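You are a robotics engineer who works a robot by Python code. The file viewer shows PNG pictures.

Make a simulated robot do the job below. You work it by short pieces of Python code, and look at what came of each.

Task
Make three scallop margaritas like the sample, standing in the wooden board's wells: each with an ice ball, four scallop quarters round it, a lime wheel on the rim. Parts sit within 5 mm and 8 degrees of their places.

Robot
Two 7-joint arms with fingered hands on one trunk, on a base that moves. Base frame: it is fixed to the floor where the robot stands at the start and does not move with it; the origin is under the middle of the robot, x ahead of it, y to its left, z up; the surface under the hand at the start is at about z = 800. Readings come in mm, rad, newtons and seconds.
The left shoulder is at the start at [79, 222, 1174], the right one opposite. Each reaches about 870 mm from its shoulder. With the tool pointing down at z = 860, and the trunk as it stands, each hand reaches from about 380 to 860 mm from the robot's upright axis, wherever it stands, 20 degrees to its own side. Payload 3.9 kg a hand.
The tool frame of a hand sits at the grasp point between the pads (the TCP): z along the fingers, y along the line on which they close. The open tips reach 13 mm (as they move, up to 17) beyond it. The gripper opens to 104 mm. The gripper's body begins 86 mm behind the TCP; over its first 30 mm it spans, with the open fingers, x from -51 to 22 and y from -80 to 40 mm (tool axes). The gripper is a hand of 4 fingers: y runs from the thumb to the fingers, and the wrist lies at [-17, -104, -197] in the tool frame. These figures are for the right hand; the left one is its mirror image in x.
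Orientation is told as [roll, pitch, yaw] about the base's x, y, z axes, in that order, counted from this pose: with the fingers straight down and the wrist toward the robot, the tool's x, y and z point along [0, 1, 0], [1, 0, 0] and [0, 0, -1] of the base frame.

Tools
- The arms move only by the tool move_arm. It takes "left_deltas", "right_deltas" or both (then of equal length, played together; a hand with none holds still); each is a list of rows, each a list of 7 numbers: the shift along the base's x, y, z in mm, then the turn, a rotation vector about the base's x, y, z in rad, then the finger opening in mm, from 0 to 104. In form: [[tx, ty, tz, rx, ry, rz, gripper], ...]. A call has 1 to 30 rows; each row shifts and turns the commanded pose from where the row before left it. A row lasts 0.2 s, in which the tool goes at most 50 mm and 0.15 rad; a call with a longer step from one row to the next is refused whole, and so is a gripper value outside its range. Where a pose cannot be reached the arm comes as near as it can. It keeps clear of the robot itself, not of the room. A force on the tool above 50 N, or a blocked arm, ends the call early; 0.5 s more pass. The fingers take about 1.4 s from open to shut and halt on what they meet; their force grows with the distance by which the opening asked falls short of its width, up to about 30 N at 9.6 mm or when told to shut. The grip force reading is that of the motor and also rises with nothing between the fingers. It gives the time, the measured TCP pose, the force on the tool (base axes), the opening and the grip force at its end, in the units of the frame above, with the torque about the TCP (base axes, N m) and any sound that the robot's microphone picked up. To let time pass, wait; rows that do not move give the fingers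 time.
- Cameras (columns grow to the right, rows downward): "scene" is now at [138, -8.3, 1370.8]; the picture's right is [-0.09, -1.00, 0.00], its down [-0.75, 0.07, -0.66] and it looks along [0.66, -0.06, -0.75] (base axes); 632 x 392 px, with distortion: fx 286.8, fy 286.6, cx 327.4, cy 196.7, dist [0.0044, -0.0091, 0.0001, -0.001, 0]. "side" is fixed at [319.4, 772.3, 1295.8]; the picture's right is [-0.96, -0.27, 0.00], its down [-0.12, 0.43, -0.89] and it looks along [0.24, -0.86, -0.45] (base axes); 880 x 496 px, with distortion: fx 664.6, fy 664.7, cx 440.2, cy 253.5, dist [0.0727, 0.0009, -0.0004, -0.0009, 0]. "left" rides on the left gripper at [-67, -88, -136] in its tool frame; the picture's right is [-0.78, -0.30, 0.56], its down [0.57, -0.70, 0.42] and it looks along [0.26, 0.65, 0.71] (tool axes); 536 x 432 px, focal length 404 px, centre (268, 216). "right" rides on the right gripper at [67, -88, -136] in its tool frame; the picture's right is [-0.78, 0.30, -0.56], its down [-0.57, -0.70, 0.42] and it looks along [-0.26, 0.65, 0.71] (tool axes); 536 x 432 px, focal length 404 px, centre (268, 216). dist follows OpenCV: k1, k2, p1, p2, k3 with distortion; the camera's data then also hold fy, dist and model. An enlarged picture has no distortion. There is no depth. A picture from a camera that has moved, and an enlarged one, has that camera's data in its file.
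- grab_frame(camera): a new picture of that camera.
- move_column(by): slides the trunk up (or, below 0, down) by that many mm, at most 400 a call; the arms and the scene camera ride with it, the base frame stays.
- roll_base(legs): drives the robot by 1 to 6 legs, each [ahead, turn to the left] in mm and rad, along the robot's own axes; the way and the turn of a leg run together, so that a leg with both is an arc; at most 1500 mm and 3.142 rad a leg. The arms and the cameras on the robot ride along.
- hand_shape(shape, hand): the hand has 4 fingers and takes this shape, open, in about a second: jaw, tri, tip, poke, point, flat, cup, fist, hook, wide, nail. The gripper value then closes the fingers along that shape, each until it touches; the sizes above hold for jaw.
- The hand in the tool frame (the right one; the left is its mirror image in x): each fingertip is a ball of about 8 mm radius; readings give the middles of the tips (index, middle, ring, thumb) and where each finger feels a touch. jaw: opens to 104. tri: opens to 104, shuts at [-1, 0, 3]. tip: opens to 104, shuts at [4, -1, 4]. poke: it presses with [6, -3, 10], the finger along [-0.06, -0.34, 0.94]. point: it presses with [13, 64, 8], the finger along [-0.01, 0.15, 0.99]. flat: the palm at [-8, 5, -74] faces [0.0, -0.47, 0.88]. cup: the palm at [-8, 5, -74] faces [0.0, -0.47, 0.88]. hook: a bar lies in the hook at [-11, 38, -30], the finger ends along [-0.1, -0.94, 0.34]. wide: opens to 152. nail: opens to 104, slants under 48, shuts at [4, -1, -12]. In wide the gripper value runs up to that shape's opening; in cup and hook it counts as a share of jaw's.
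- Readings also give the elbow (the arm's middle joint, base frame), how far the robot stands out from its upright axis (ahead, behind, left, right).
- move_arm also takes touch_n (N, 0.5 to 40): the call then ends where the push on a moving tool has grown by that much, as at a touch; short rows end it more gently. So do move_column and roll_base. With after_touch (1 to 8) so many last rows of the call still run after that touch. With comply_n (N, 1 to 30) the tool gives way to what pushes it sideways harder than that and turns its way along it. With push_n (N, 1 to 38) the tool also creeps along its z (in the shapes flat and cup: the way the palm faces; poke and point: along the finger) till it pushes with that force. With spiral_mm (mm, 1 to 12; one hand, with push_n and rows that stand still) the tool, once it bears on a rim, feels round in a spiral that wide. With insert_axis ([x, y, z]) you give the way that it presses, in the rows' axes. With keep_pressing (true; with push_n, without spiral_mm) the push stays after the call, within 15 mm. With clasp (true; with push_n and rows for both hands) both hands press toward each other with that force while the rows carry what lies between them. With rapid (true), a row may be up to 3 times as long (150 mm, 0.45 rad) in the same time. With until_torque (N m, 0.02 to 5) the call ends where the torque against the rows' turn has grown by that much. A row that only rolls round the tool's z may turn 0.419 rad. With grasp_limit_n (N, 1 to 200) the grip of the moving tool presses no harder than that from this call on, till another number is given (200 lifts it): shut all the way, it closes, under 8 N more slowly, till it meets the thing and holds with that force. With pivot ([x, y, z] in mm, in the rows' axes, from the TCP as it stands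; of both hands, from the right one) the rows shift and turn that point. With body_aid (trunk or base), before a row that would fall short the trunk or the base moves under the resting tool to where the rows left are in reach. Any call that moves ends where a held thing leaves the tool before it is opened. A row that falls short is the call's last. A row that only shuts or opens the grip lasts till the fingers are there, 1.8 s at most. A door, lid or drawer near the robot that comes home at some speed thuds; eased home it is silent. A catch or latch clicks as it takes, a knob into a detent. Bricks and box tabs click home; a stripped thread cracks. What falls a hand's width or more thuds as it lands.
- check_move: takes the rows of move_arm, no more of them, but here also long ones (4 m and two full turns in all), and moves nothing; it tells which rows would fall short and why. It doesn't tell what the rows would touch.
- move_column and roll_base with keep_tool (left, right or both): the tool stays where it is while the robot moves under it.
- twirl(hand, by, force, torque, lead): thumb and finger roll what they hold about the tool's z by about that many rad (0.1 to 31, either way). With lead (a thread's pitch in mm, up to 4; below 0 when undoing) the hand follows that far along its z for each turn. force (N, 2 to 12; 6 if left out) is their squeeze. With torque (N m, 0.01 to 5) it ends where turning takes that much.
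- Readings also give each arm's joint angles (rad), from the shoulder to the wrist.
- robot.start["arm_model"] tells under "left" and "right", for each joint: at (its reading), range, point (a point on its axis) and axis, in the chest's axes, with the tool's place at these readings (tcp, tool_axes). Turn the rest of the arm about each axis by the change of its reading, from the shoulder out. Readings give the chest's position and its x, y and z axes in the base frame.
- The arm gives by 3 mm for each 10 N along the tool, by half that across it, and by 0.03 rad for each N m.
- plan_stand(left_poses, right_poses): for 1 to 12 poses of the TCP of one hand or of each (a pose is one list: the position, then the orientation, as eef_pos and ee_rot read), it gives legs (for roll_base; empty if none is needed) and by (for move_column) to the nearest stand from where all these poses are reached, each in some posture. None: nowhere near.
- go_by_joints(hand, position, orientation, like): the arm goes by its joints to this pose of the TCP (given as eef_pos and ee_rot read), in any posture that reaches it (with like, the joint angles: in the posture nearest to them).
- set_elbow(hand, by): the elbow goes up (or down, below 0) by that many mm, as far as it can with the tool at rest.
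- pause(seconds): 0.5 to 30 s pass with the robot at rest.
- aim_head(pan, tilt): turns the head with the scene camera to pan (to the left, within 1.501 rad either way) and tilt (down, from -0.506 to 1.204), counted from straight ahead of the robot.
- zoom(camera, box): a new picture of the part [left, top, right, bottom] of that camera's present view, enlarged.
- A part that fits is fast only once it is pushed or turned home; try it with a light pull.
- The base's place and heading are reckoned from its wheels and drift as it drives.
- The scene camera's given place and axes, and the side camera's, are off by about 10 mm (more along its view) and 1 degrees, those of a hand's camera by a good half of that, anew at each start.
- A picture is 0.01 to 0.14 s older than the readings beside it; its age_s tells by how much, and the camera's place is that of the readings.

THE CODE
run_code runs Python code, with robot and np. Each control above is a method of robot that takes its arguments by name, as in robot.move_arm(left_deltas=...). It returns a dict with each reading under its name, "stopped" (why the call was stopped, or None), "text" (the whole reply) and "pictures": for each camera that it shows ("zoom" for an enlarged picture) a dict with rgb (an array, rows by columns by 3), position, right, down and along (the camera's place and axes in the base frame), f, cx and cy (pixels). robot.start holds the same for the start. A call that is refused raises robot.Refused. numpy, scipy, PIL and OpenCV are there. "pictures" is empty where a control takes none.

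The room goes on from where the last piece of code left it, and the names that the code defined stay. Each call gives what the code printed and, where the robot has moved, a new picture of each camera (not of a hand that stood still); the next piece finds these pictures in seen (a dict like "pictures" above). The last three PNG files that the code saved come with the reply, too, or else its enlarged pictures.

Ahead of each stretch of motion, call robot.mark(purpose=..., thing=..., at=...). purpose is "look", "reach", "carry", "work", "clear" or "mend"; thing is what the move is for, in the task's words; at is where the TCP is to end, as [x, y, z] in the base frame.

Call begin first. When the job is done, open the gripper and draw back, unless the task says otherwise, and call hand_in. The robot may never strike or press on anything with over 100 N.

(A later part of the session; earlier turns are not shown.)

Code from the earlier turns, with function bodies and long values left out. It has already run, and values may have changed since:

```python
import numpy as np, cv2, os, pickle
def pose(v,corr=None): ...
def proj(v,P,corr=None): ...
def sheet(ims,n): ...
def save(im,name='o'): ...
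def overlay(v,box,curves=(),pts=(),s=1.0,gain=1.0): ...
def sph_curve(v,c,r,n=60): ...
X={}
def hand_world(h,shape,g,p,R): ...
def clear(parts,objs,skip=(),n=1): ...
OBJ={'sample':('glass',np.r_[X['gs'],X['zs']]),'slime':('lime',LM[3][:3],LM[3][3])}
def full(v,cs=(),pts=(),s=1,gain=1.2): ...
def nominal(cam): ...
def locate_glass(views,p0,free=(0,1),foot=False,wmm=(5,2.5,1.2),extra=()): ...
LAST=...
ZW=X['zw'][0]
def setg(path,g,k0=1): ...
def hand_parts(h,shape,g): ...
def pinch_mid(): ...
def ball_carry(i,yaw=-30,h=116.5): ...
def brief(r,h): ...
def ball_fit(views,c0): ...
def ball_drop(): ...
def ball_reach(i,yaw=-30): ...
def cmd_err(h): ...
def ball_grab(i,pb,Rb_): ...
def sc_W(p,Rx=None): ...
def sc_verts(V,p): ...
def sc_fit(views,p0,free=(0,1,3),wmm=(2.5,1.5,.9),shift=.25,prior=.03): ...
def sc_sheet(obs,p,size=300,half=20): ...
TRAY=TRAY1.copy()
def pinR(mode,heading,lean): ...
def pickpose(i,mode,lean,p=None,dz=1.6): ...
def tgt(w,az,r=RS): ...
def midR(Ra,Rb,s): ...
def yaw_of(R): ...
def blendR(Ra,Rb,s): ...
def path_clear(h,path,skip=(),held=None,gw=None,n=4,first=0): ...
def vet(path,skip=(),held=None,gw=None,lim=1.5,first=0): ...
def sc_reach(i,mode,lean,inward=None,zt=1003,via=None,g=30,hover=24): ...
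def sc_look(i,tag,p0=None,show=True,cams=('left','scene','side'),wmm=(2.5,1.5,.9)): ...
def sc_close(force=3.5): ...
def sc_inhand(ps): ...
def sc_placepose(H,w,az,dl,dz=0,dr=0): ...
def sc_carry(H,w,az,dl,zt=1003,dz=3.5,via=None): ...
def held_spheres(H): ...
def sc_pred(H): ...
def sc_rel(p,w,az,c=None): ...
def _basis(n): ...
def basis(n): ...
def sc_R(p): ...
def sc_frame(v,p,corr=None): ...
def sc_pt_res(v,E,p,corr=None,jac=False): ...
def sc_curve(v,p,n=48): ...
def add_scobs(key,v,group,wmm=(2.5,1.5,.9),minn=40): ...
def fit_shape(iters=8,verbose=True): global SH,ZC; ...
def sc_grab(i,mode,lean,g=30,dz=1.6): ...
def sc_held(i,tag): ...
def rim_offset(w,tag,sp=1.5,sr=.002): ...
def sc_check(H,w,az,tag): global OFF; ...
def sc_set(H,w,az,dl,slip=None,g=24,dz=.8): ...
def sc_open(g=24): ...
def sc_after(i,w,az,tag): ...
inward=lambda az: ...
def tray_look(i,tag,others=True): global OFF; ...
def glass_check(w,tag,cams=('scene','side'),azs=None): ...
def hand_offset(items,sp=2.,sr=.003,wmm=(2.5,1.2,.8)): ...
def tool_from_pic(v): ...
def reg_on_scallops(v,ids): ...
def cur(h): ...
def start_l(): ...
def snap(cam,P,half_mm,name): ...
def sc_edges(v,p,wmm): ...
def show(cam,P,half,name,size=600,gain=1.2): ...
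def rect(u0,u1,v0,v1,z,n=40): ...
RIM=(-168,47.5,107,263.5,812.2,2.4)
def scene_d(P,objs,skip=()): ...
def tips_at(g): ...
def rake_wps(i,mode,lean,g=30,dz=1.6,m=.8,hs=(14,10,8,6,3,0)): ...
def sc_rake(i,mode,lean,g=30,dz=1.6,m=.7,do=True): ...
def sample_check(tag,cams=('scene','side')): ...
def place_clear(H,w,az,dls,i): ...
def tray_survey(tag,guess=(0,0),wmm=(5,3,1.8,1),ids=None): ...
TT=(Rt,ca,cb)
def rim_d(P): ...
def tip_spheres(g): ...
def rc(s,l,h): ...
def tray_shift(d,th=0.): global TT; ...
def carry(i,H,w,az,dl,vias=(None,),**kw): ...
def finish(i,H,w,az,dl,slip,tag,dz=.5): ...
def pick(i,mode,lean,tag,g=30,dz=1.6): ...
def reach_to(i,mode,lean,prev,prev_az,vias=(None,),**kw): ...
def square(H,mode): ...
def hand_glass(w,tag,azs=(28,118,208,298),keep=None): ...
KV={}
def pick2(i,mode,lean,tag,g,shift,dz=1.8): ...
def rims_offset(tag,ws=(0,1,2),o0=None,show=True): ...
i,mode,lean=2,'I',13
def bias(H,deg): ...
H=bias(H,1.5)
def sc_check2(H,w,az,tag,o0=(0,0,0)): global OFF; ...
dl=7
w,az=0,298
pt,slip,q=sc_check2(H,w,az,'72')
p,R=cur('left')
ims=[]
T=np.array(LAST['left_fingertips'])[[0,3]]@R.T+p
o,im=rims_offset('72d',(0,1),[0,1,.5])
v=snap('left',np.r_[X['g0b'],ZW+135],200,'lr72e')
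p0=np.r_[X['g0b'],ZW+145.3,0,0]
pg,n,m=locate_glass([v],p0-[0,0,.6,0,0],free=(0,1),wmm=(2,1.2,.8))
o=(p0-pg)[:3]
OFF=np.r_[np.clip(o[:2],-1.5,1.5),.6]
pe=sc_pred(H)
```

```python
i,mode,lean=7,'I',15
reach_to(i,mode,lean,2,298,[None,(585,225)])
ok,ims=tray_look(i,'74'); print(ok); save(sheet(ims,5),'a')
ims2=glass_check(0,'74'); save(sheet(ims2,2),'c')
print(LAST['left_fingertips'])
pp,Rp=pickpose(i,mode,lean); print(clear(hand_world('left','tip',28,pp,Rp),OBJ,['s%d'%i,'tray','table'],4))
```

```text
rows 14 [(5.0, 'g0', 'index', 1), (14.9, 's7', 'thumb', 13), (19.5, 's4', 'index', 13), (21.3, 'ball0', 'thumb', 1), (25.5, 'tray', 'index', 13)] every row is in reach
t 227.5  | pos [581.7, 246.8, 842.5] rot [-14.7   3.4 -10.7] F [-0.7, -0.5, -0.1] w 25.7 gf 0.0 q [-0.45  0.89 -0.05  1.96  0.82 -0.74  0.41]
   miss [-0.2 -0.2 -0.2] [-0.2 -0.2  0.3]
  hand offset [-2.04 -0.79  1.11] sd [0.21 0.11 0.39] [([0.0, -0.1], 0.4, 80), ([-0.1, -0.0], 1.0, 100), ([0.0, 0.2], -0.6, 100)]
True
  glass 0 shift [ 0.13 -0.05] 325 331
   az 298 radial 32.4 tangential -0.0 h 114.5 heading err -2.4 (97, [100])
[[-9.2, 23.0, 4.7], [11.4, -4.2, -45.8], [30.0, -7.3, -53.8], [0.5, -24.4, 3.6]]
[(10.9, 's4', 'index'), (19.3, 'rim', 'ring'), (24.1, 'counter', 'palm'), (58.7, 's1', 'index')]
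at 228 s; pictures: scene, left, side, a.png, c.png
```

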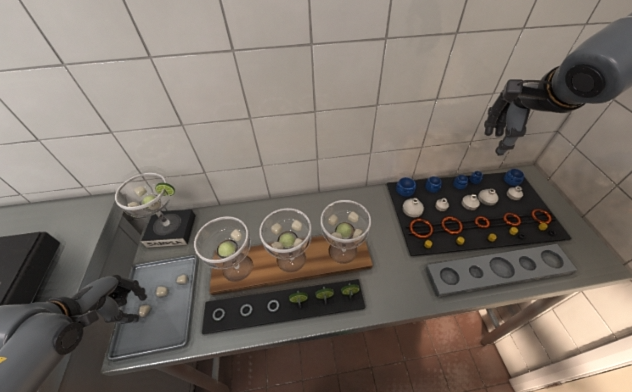

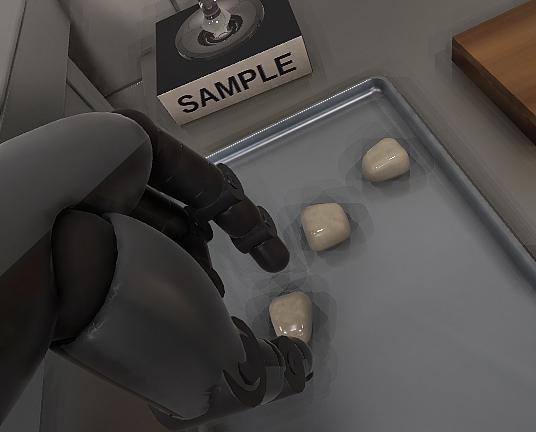

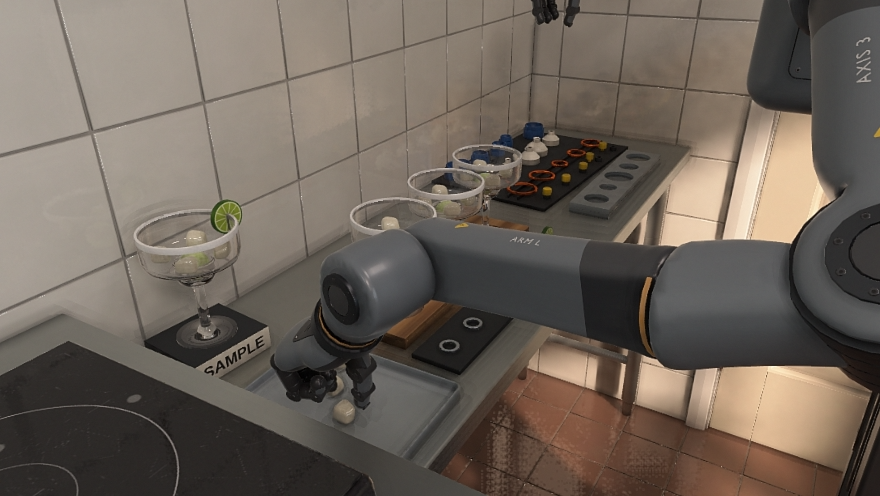

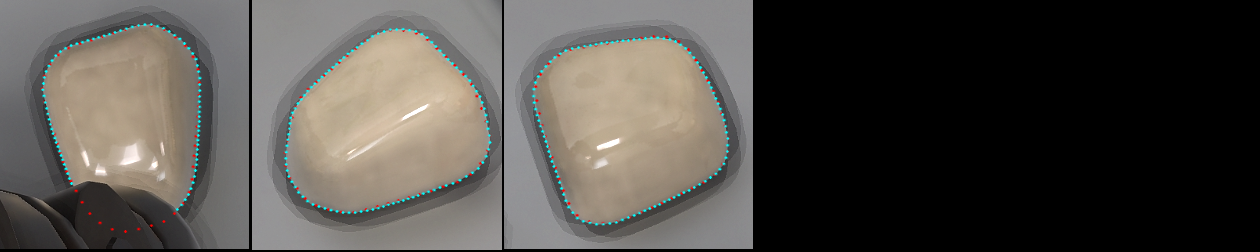

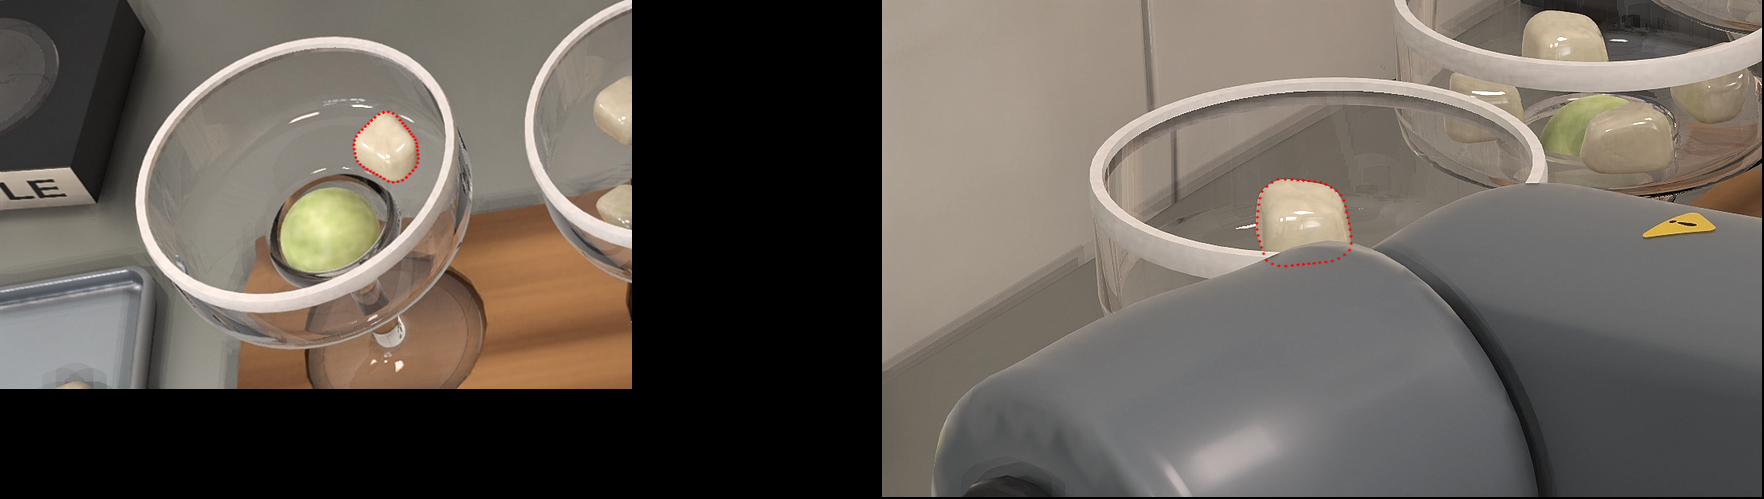

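```python
H=pick(i,mode,lean,'75',dz=1.9); square(H,mode)
H=bias(H,.7)
place_clear(H,0,208,(6,8),i)
dl=8; w,az=0,208
carry(i,H,w,az,dl,[None,(585,225)])
pt,slip,q=sc_check2(H,w,az,'76')
```

```text
t 228.7  | pos [582.4, 249.3, 818.0] rot [-14.8   3.6 -11.1] F [0.3, 0.6, 0.8] w 25.7 gf 0.1 q [-0.41  0.87 -0.1   1.89  0.83 -0.69  0.36]
   miss [ 0.  -0.2  0.3] [-0.2  0.1 -0.2]
  pinch offset along, across, up [-0.1   0.17  2.24]
t 229.8  | pos [582.3, 249.2, 818.2] rot [-14.8   3.6 -11.1] F [-0.8, -0.6, -0.2] w 14.6 gf 3.2 q [-0.42  0.87 -0.1   1.89  0.83 -0.69  0.36]
   tips [[-7.4, 14.7, 4.3], [10.7, -3.6, -50.6], [30.1, -7.6, -58.6], [0.5, -18.0, 2.8]] ['left_touch: [[-7.0, 9.1, 5.3], -, -, [-1.2, -11.8, 5.5]]']
  moved by [-0.88 -0.25] turned -1.7 (66, [67]) | free fit [-0.83 -0.26  0.07] -1.6 [ 1.9 -0.4]
  in hand [-2.61 -2.7   5.48]
   side [-0.3  0.1] 0.5 (48, [52])
   scene [-0.2   0.89] 0.2 (71, [72])
  dl 6 yaw -49.0 [[(1.9, 'g0', 'index'), (9.2, 's2', 'index'), (14.8, 'ball0', 'thumb')], [(1.2, 'g0', 'index'), (9.0, 's2', 'index'), (16.3, 'ball0', 'thumb')]]
  dl 8 yaw -49.0 [[(2.5, 'g0', 'index'), (8.5, 's2', 'index'), (14.6, 'ball0', 'thumb')], [(1.8, 'g0', 'index'), (8.3, 's2', 'index'), (15.7, 'ball0', 'ring')]]
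  rows 16 [(2.8, 'g0', 'held', 15), (3.0, 'g0', 'index', 15), (7.9, 'ball0', 'held', 15), (9.9, 's2', 'index', 15), (13.0, 's4', 'index', 0)] every row is in reach
t 233.5  | pos [573.3, 9.0, 935.9] rot [-22.5   5.5 -49.3] F [-0.4, 0.3, -0.2] w 14.5 gf 3.2 q [ 0.19  0.98 -0.47  2.05  1.21 -1.03  0.24]
   miss [-0.8  0.1  0.1] [-0.  -0.1  0. ]
  one rim [-0.74 -1.17  1.41] 59 70
  rims offset [-0.4  -1.41  1.62] 405 460 [(0, 22), (0, 49), (0, 11), (0, 41), (1, 90), (1, 89), (1, 89), (1, 69)]
  slip [ 0.97 -0.45 -1.74] [ 0.8 -6.5 -2.2] (38, [63])
  predicted: radial 34.2 tangential 0.6 h 120.0 heading err 0.0 roll [7.9 0. ]
at 233 s; pictures: scene, left, side, b.png, a.png
```

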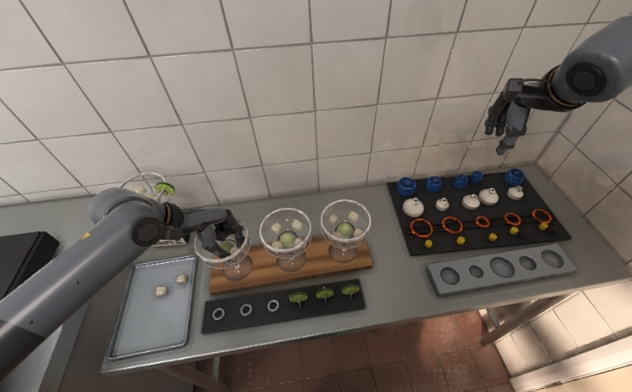

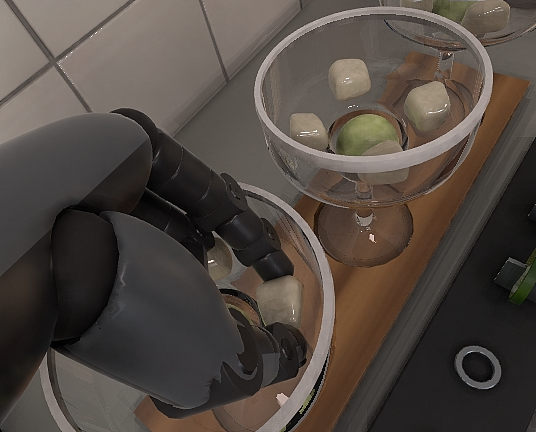

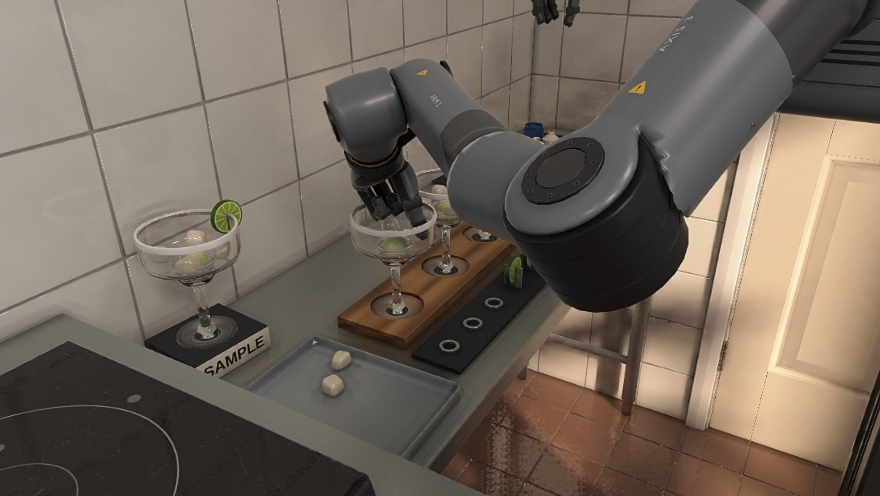

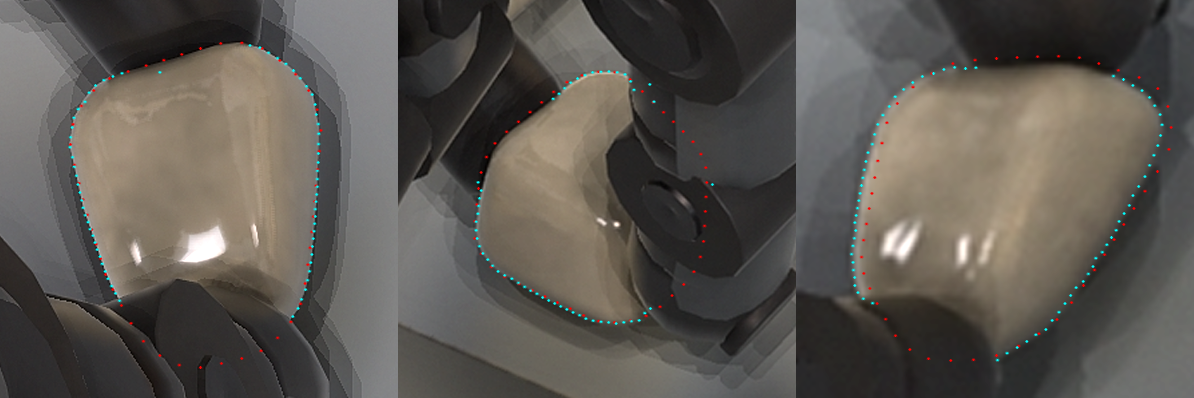

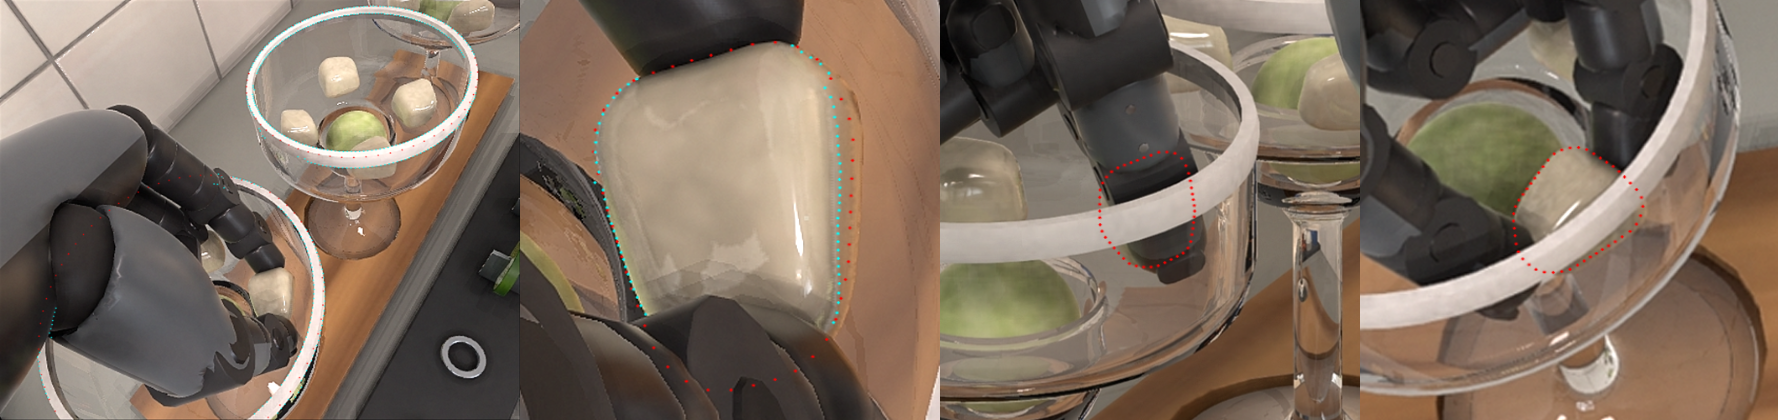

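```python
finish(i,H,w,az,dl,slip*0,'77',dz=.8)
ims=hand_glass(1,'77',keep=KV); save(sheet(ims,4),'b')
```

```text
last step [ 1.22  1.36 -4.37]
t 234.3  | pos [573.4, 9.0, 931.2] rot [-22.5   5.5 -49.3] F [-0.6, 0.4, -0.2] w 14.5 gf 3.7 q [ 0.19  0.97 -0.47  2.04  1.21 -1.02  0.22]
  at release: radial 32.1 tangential 0.0 h 115.2 heading err 0.0
t 235.8  | pos [573.4, 9.2, 931.0] rot [-22.5   5.5 -49.3] F [-0.2, -1.1, -0.3] w 23.8 gf 0.1 q [ 0.19  0.97 -0.47  2.04  1.21 -1.02  0.22]
   tips [[-8.2, 18.9, 3.5], [10.7, -3.4, -47.1], [30.5, -7.4, -54.9], [0.3, -20.7, 3.3]] []
  placed: radial 32.2 tangential 1.1 h 114.5 heading err 1.6 (72, [87])
  rim offset [-1.2  -1.07  1.06] 166 172
   az 28 radial 32.3 tangential 0.3 h 114.5 heading err 0.9 (64, [74])
      free tilt 0.3 [ 1.  -0.4] (66, [74])
   az 118 radial 32.6 tangential 0.9 h 114.5 heading err 2.2 (60, [69])
      free tilt 3.0 [-1. -4.] (61, [69])
   az 208 radial 34.2 tangential -0.6 h 114.5 heading err 3.7 (99, [100])
      free tilt 0.2 [-0.5  1. ] (99, [100])
   az 298 radial 34.8 tangential 0.8 h 114.5 heading err 4.2 (100, [100])
      free tilt 1.1 [1.1 1.3] (100, [100])
at 236 s; pictures: scene, left, side, a.png, b.png
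```

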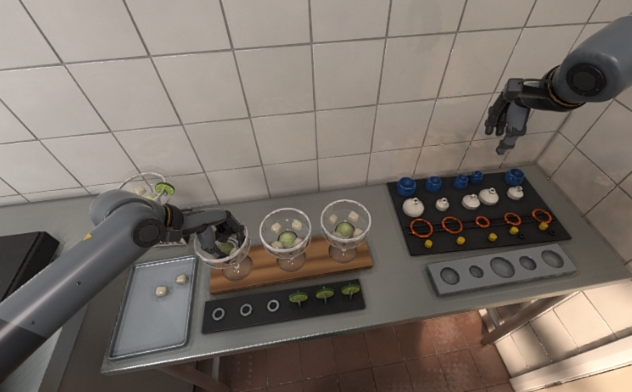

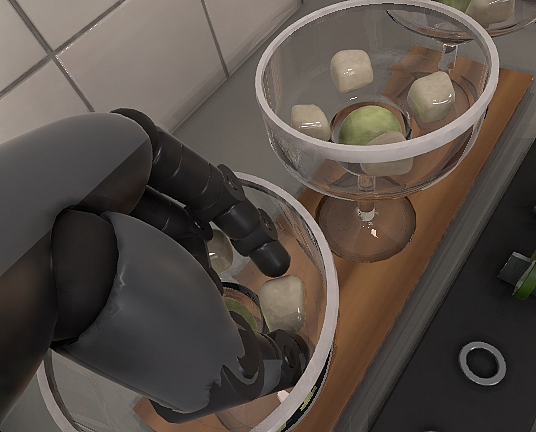

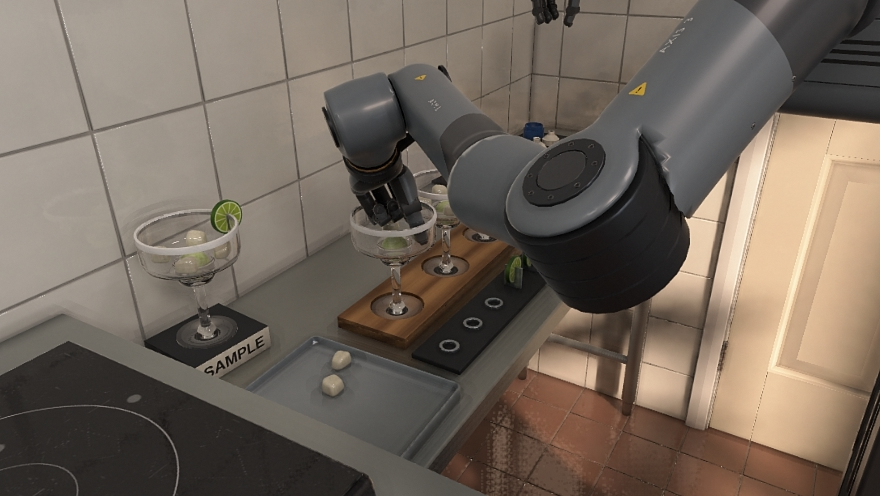

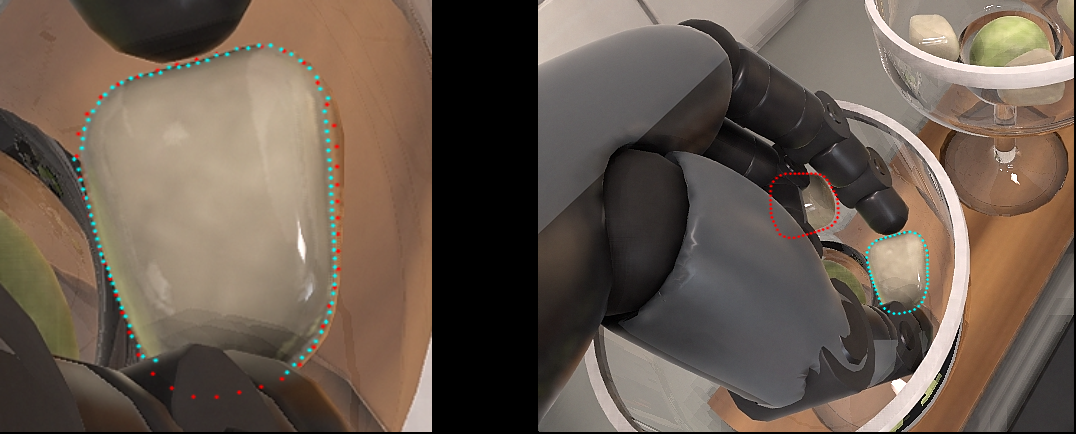

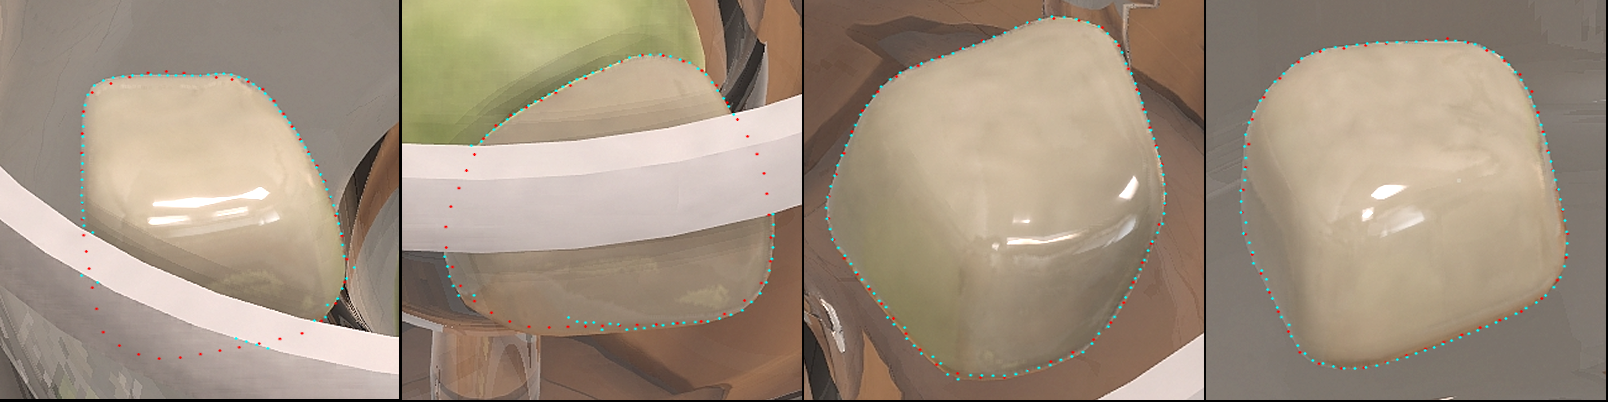

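```python
i,mode,lean=4,'O',18
reach_to(i,mode,lean,7,208,[None,(600,185)])
ok,ims=tray_look(i,'78'); print(ok); save(sheet(ims,5),'a')
ims2=glass_check(0,'78'); save(sheet(ims2,2),'c')
print(LAST['left_fingertips'])
pp,Rp=pickpose(i,mode,lean); print(clear(hand_world('left','tip',28,pp,Rp),OBJ,['s%d'%i,'tray','table'],4))
```

```text
rows 16 [(5.7, 'g0', 'index', 1), (12.2, 's2', 'index', 1), (13.7, 's4', 'thumb', 15), (19.8, 's1', 'index', 15), (20.1, 'ball0', 'thumb', 1)] every row is in reach
t 239.4  | pos [612.3, 200.9, 843.6] rot [ 17.9  -4.  -98.3] F [0.0, -0.2, -0.6] w 31.5 gf 0.1 q [-0.14  0.98 -0.12  1.75  1.63 -1.01 -1.58]
   miss [-0.7  0.2 -0.5] [ 0.3 -0.5 -0. ]
  hand offset [-2.72 -2.45  0.11] sd [0.49 0.52 0.69] [([-0.0, 0.0], 0.1, 94)]
True
  glass 0 shift [ 0.12 -0.06] 189 191
   az 298 radial 32.4 tangential 0.0 h 114.5 heading err -1.7 (100, [100])
   az 208 radial 33.5 tangential 0.2 h 114.5 heading err -3.2 (66, [76])
[[-8.3, 21.7, 4.1], [11.2, -2.8, -46.2], [30.5, -7.4, -54.9], [0.8, -23.1, 2.5]]
[(11.8, 's1', 'index'), (31.1, 'counter', 'cam'), (31.3, 'rim', 'index'), (49.4, 'hob', 'palm')]
at 239 s; pictures: scene, left, side, a.png, c.png
```

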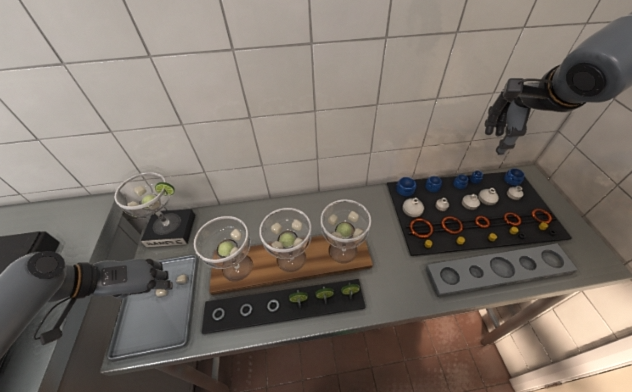

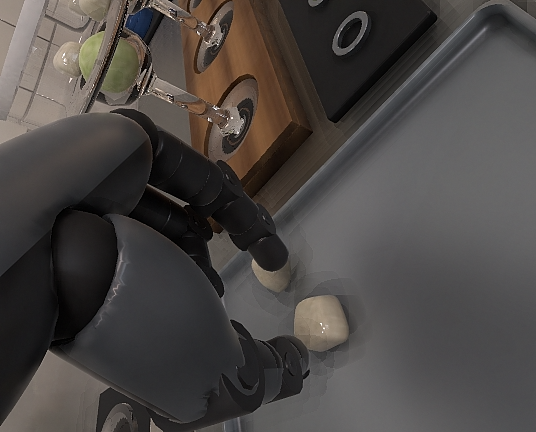

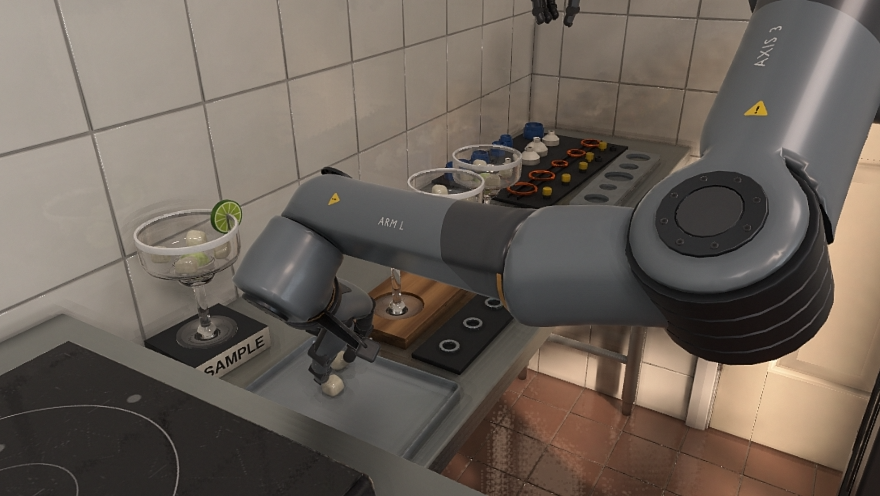

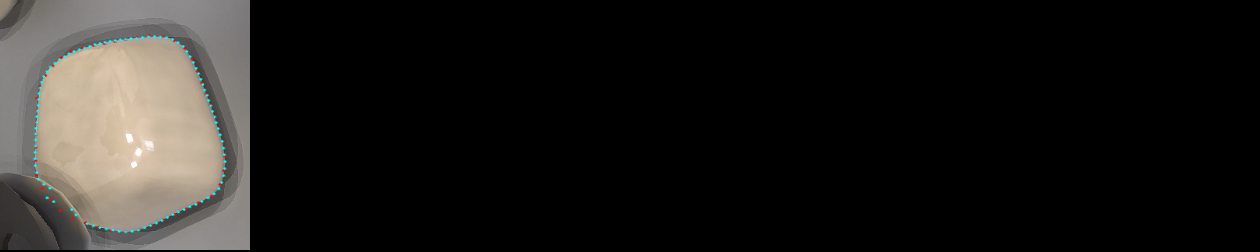

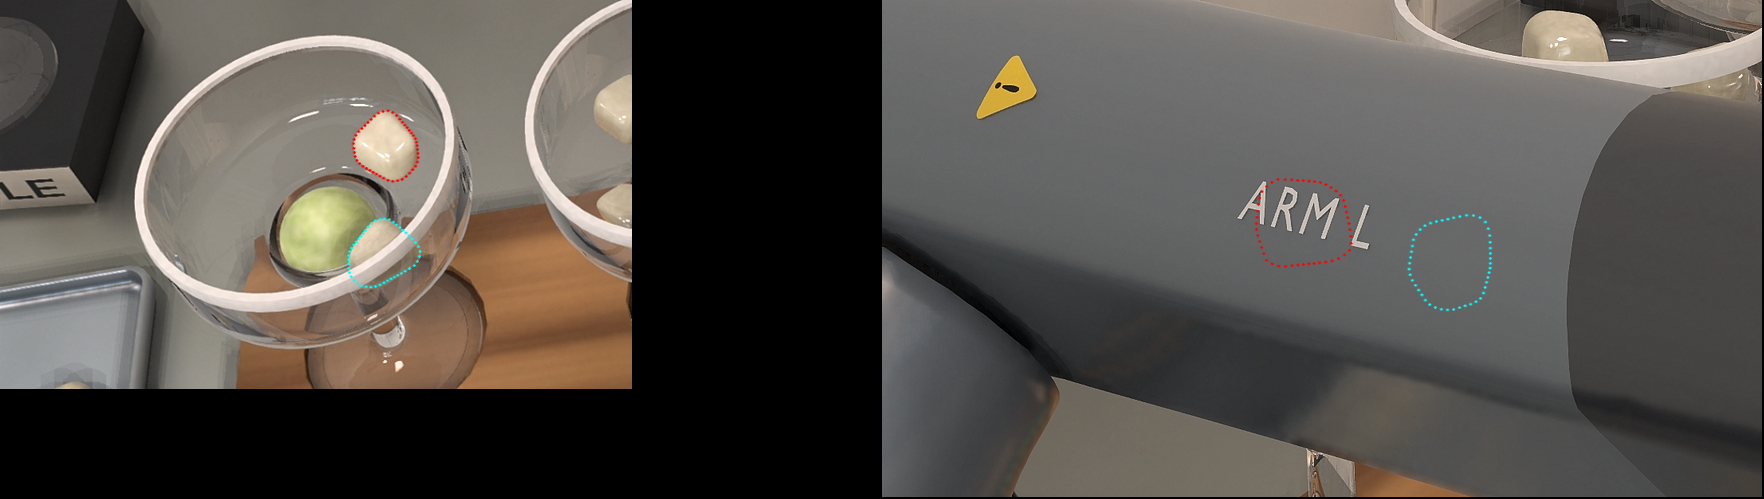

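```python
def off_at_z(i,z):
    t=pose(nominal('left'))[0]+OFF; d=TRAY[i][:3]-t; return OFF+d*((z-OFF[2])/d[2])
OFF=off_at_z(i,.8); print(OFF)
H=pick(i,mode,lean,'79',dz=1.8); square(H,mode)
place_clear(H,0,28,(5,8),i)
```

```text
[-3.2  -1.93  0.8 ]
t 240.4  | pos [617.9, 202.5, 820.5] rot [ 17.2  -4.4 -98.1] F [0.1, 0.8, -0.8] w 31.5 gf 0.1 q [-0.09  0.93 -0.15  1.66  1.63 -1.01 -1.64]
   miss [ 0.3 -0.1  0.4] [-0.1  0.3  0.1]
  pinch offset along, across, up [0.01 0.3  2.2 ]
t 241.7  | pos [617.7, 202.7, 820.8] rot [ 17.4  -4.3 -98.1] F [-0.4, -0.3, 0.3] w 19.2 gf 3.5 q [-0.1   0.94 -0.15  1.66  1.63 -1.01 -1.63]
   tips [[-8.4, 15.7, 4.5], [10.8, -3.3, -50.5], [29.7, -7.4, -57.9], [-0.3, -18.6, 3.1]] ['left_touch: [[-6.8, 10.2, 6.8], -, -, [-0.7, -11.0, 3.7]]']
  moved by [-0.41  0.15] turned -0.7 (70, [73]) | free fit [-0.5   0.12  0.02] 0.6 [2.2 2.8]
  in hand [-4.83 -2.62  5.37]
   side [0.65 0.21] 0.6 (46, [47])
   scene [1.11 0.7 ] 0.2 (36, [38])
  dl 5 yaw -50.0 [[(1.5, 'g0', 'index'), (11.6, 's2', 'index'), (14.7, 'ball0', 'thumb')], [(0.6, 'g0', 'index'), (11.9, 's2', 'index'), (15.3, 'ball0', 'thumb')]]
  dl 8 yaw -50.0 [[(2.5, 'g0', 'index'), (10.6, 's2', 'index'), (14.3, 'ball0', 'thumb')], [(1.4, 'g0', 'index'), (10.9, 's2', 'index'), (14.9, 'ball0', 'thumb')]]
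at 242 s; pictures: scene, left, side, b.png
```

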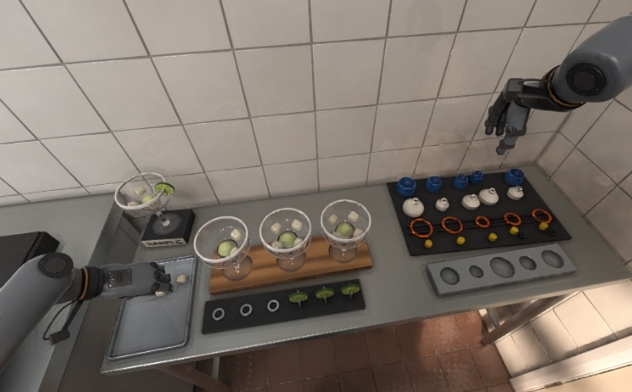

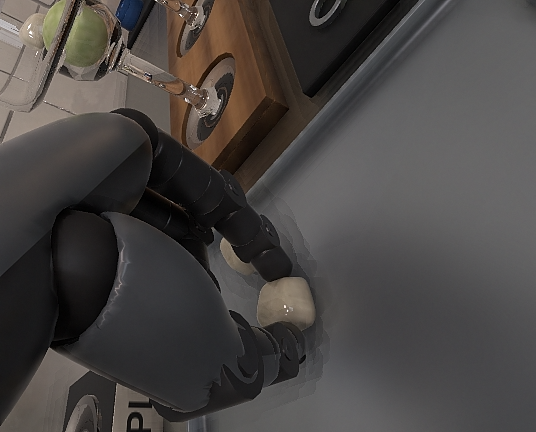

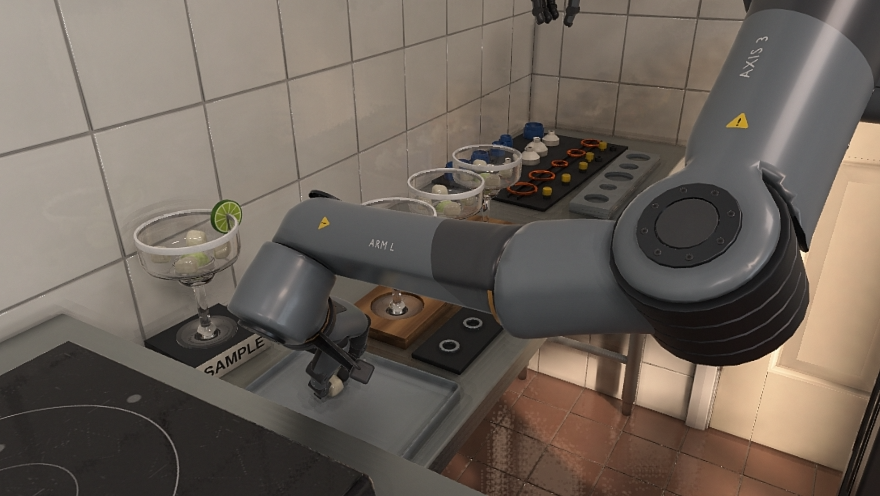

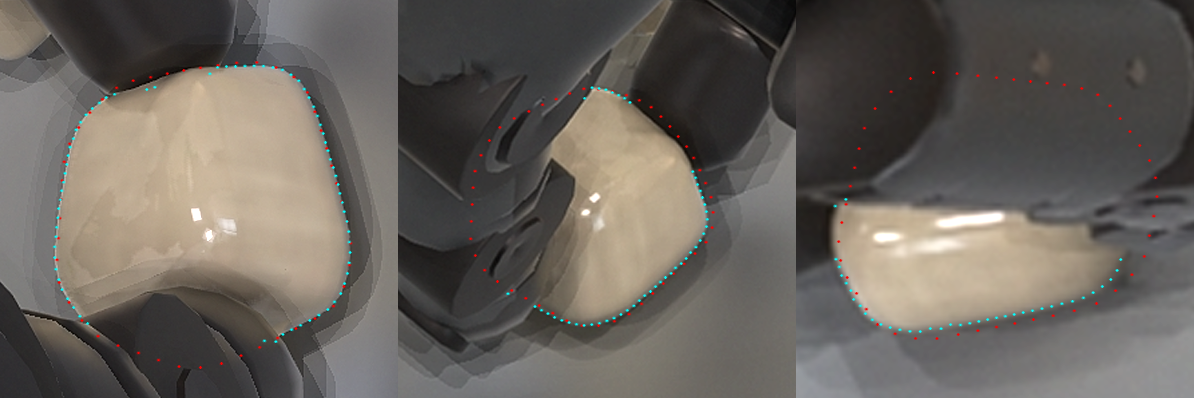

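```python
H=bias(H,1.2)
dl=8; w,az=0,28
carry(i,H,w,az,dl,[None,(610,185)])
pt,slip,q=sc_check2(H,w,az,'80')
```

```text
rows 16 [(2.8, 'g0', 'held', 15), (3.5, 'g0', 'index', 15), (7.9, 'ball0', 'held', 15), (11.3, 's2', 'index', 15), (12.3, 's1', 'index', 0)] every row is in reach
t 245.3  | pos [628.1, 40.2, 938.3] rot [ 25.1  -6.  -51.5] F [0.2, -0.2, 0.9] w 16.8 gf 3.6 q [-0.02  0.74 -0.53  2.13  0.07 -0.99  0.16]
   miss [-0.   0.5 -0.2] [-0.1  0.1 -0.1]
  one rim [-1.66  0.07  0.42] 102 113
  rims offset [-1.77  0.05  0.54] 198 218 [(0, 28), (0, 78), (0, 30), (0, 59), (1, 23)]
  slip [ 0.68  0.79 -0.96] [ 1.2 -2.6  3.8] (64, [74])
  predicted: radial 31.1 tangential 1.3 h 118.7 heading err -0.1 roll [ 7.9 -0.1]
at 245 s; pictures: scene, left, side, a.png
```

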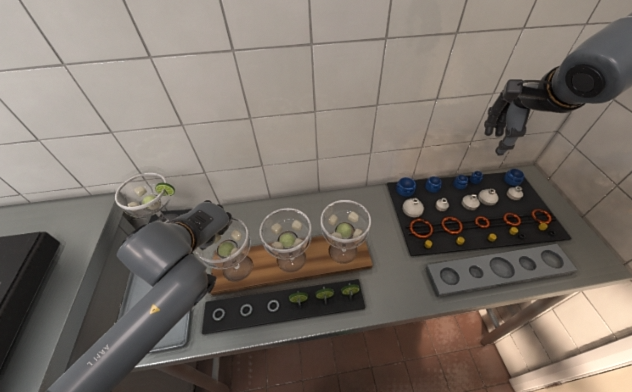

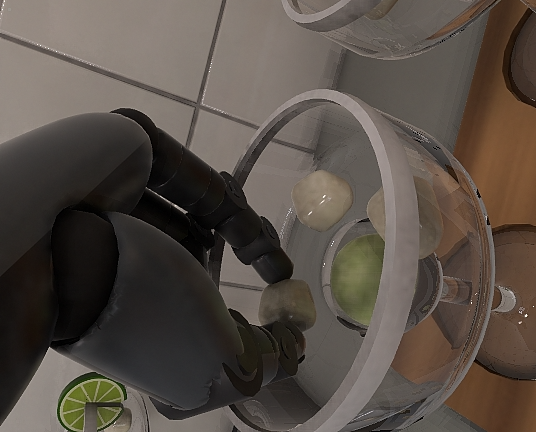

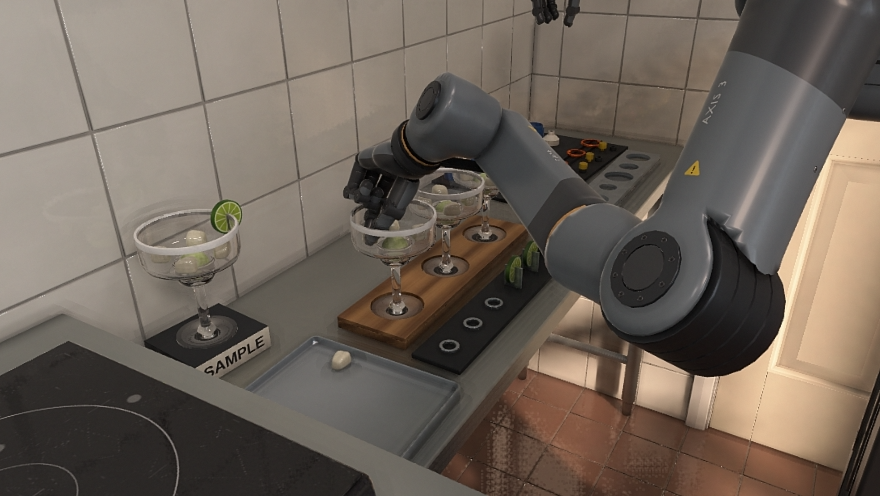

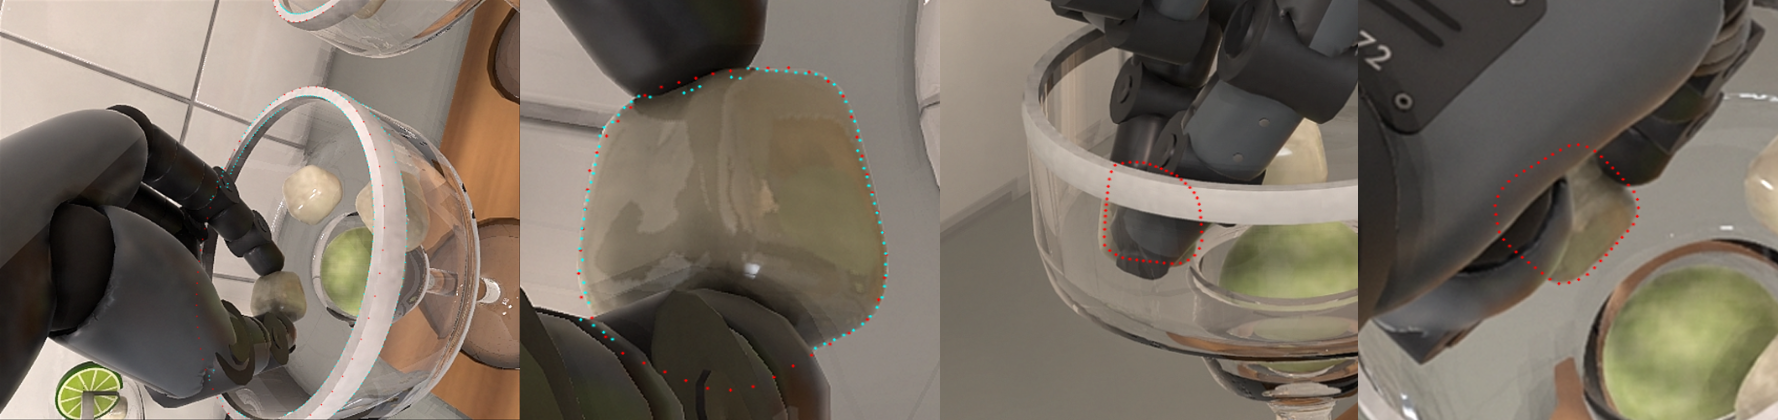

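```python
finish(i,H,w,az,dl,slip*0,'81',dz=.9)
ims=hand_glass(0,'81',azs=(298,208),keep=KV)
print(OBJ['slime'])
v=snap('left',OBJ['slime'][1]-OFF,30,'le81s'); v['rd']=LAST; VSL=(v,OFF.copy())
save(sheet(ims+[full(v,gain=1.2)],3),'b')
```

```text
last step [ 1.78 -0.54 -2.92]
t 246.1  | pos [629.1, 39.2, 935.3] rot [ 25.1  -6.  -51.5] F [-0.3, 0.0, 0.6] w 16.8 gf 3.7 q [-0.01  0.74 -0.54  2.12  0.06 -0.98  0.16]
  at release: radial 32.8 tangential 0.1 h 115.7 heading err -0.1
t 247.4  | pos [629.0, 39.3, 934.8] rot [ 25.1  -6.  -51.5] F [0.3, 0.0, 0.1] w 24.4 gf 0.0 q [-0.01  0.74 -0.54  2.12  0.06 -0.98  0.16]
   tips [[-8.1, 19.2, 4.4], [11.1, -3.0, -46.5], [30.4, -7.5, -55.9], [0.3, -20.4, 3.1]] []
  placed: radial 34.4 tangential 0.6 h 114.5 heading err 0.3 (74, [82])
  rim offset [-1.63  0.12  0.64] 93 100
   az 298 radial 32.1 tangential 0.1 h 114.5 heading err -3.9 (99, [100])
      free tilt -0.0 [ 0. -0.] (99, [100])
   az 208 radial 33.5 tangential -0.3 h 114.5 heading err 2.4 (55, [65])
      free tilt -0.6 [-5.7  3.5] (56, [64])
('lime', array([778.42, 119.03, 973.4 ]), np.float64(-0.3524672869391646))
at 247 s; pictures: scene, left, side, a.png, b.png
```

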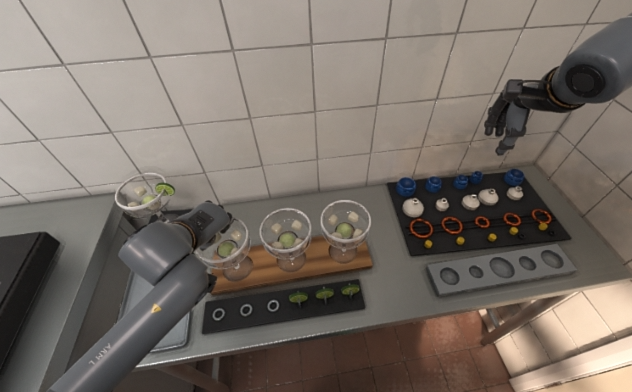

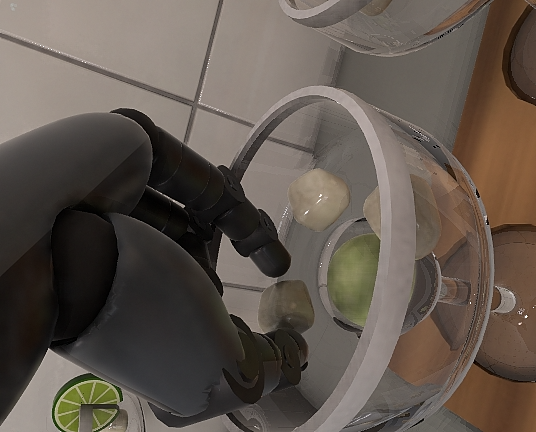

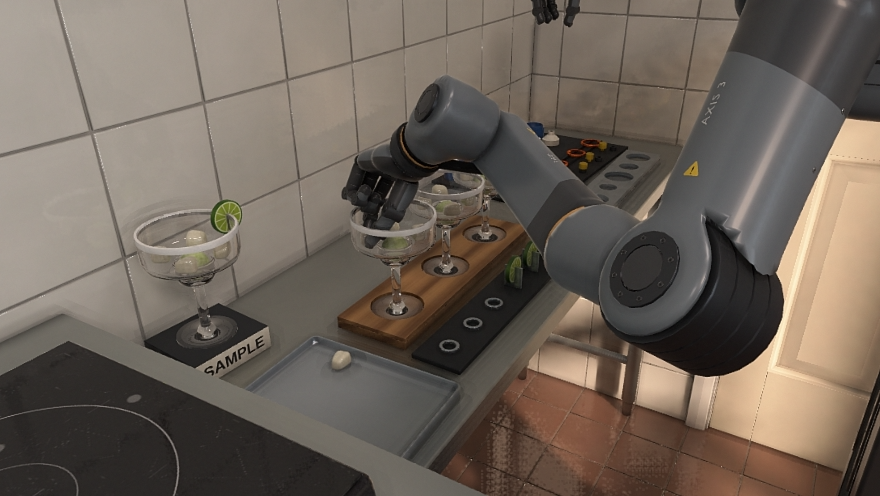

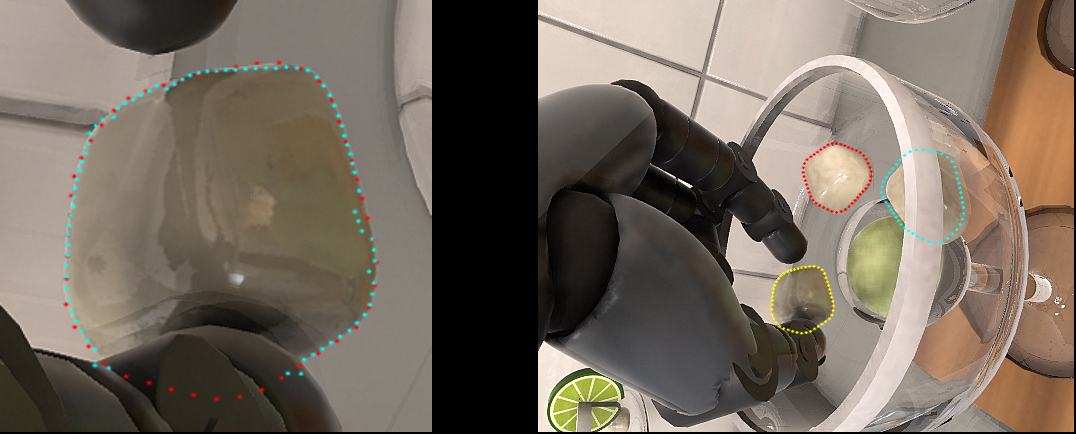

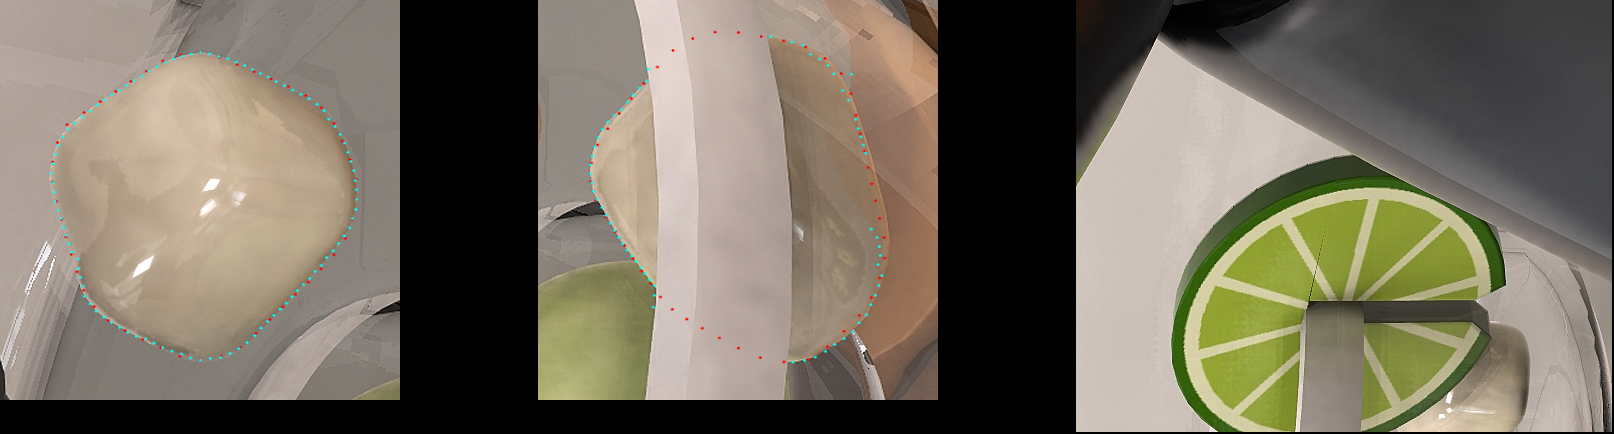

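```python
i,mode,lean=1,'I',13
reach_to(i,mode,lean,4,28,[None,(612,165)],g=28)
ok,ims=tray_look(i,'82'); print(ok); save(sheet(ims,5),'a')
ims2=glass_check(0,'82'); 
print(LAST['left_fingertips'])
p,R=cur('left'); T=np.array(LAST['left_fingertips'])[[0,3]]@R.T+p
OFF=off_at_z(i,.8); print(OFF); ims=[]
Rt,ca,cb=TT; rimc=rect(RIM[0],RIM[1],RIM[2],RIM[3],814.6,110); rimc[:,:2]=(rimc[:,:2]-ca)@Rt.T+cb
for cam in ('side','scene'):
    v=snap(cam,T.mean(0)+[0,0,-8],35,cam[:2]+'82t'); 
    cs=[np.vstack([sph_curve(v,t+OFF,8,30) for t in T]),rimc]
    c=proj(v,T.mean(0)+[0,0,-10]); h=45*v['f']/np.linalg.norm(T.mean(0)-pose(v)[0])
    ims.append(overlay(v,(c[0]-h,c[1]-h*.8,c[0]+h,c[1]+h*.8),cs,s=330/h,gain=1.6))
v=snap('left',TRAY[i][:3],40,'le82t'); ims.append(full(v,[rimc-OFF],gain=1.6))
save(sheet(ims,3),'b')
```

```text
rows 14 [(2.5, 'g0', 'index', 1), (14.2, 's1', 'thumb', 13), (16.3, 's2', 'index', 1), (17.7, 'rim', 'index', 13), (21.6, 'ball0', 'thumb', 1)] every row is in reach
t 250.7  | pos [627.1, 154.0, 843.1] rot [-12.5   3.1 -86. ] F [-0.4, -1.2, 0.1] w 27.8 gf 0.1 q [ 0.28  0.88 -0.36  1.46  1.54 -1.33 -1.01]
   miss [-0.  -0.  -0.1] [-0.  -0.1  0.2]
  hand offset [-3.3  -1.43  0.62] sd [0.26 0.5  1.13] [([-0.0, 0.0], 0.2, 70)]
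True
  glass 0 shift [ 0.01 -0.13] 191 192
   az 298 radial 32.4 tangential 0.1 h 114.5 heading err -1.3 (100, [100])
   az 208 radial 33.5 tangential 0.1 h 114.5 heading err -3.3 (64, [74])
   az 28 radial 34.4 tangential 0.3 h 114.5 heading err 0.4 (86, [89])
[[-9.2, 21.1, 3.9], [11.3, -2.2, -46.5], [29.9, -6.5, -53.2], [0.0, -23.4, 2.5]]
[-3.34 -1.36  0.8 ]
at 251 s; pictures: scene, left, side, a.png, b.png
```

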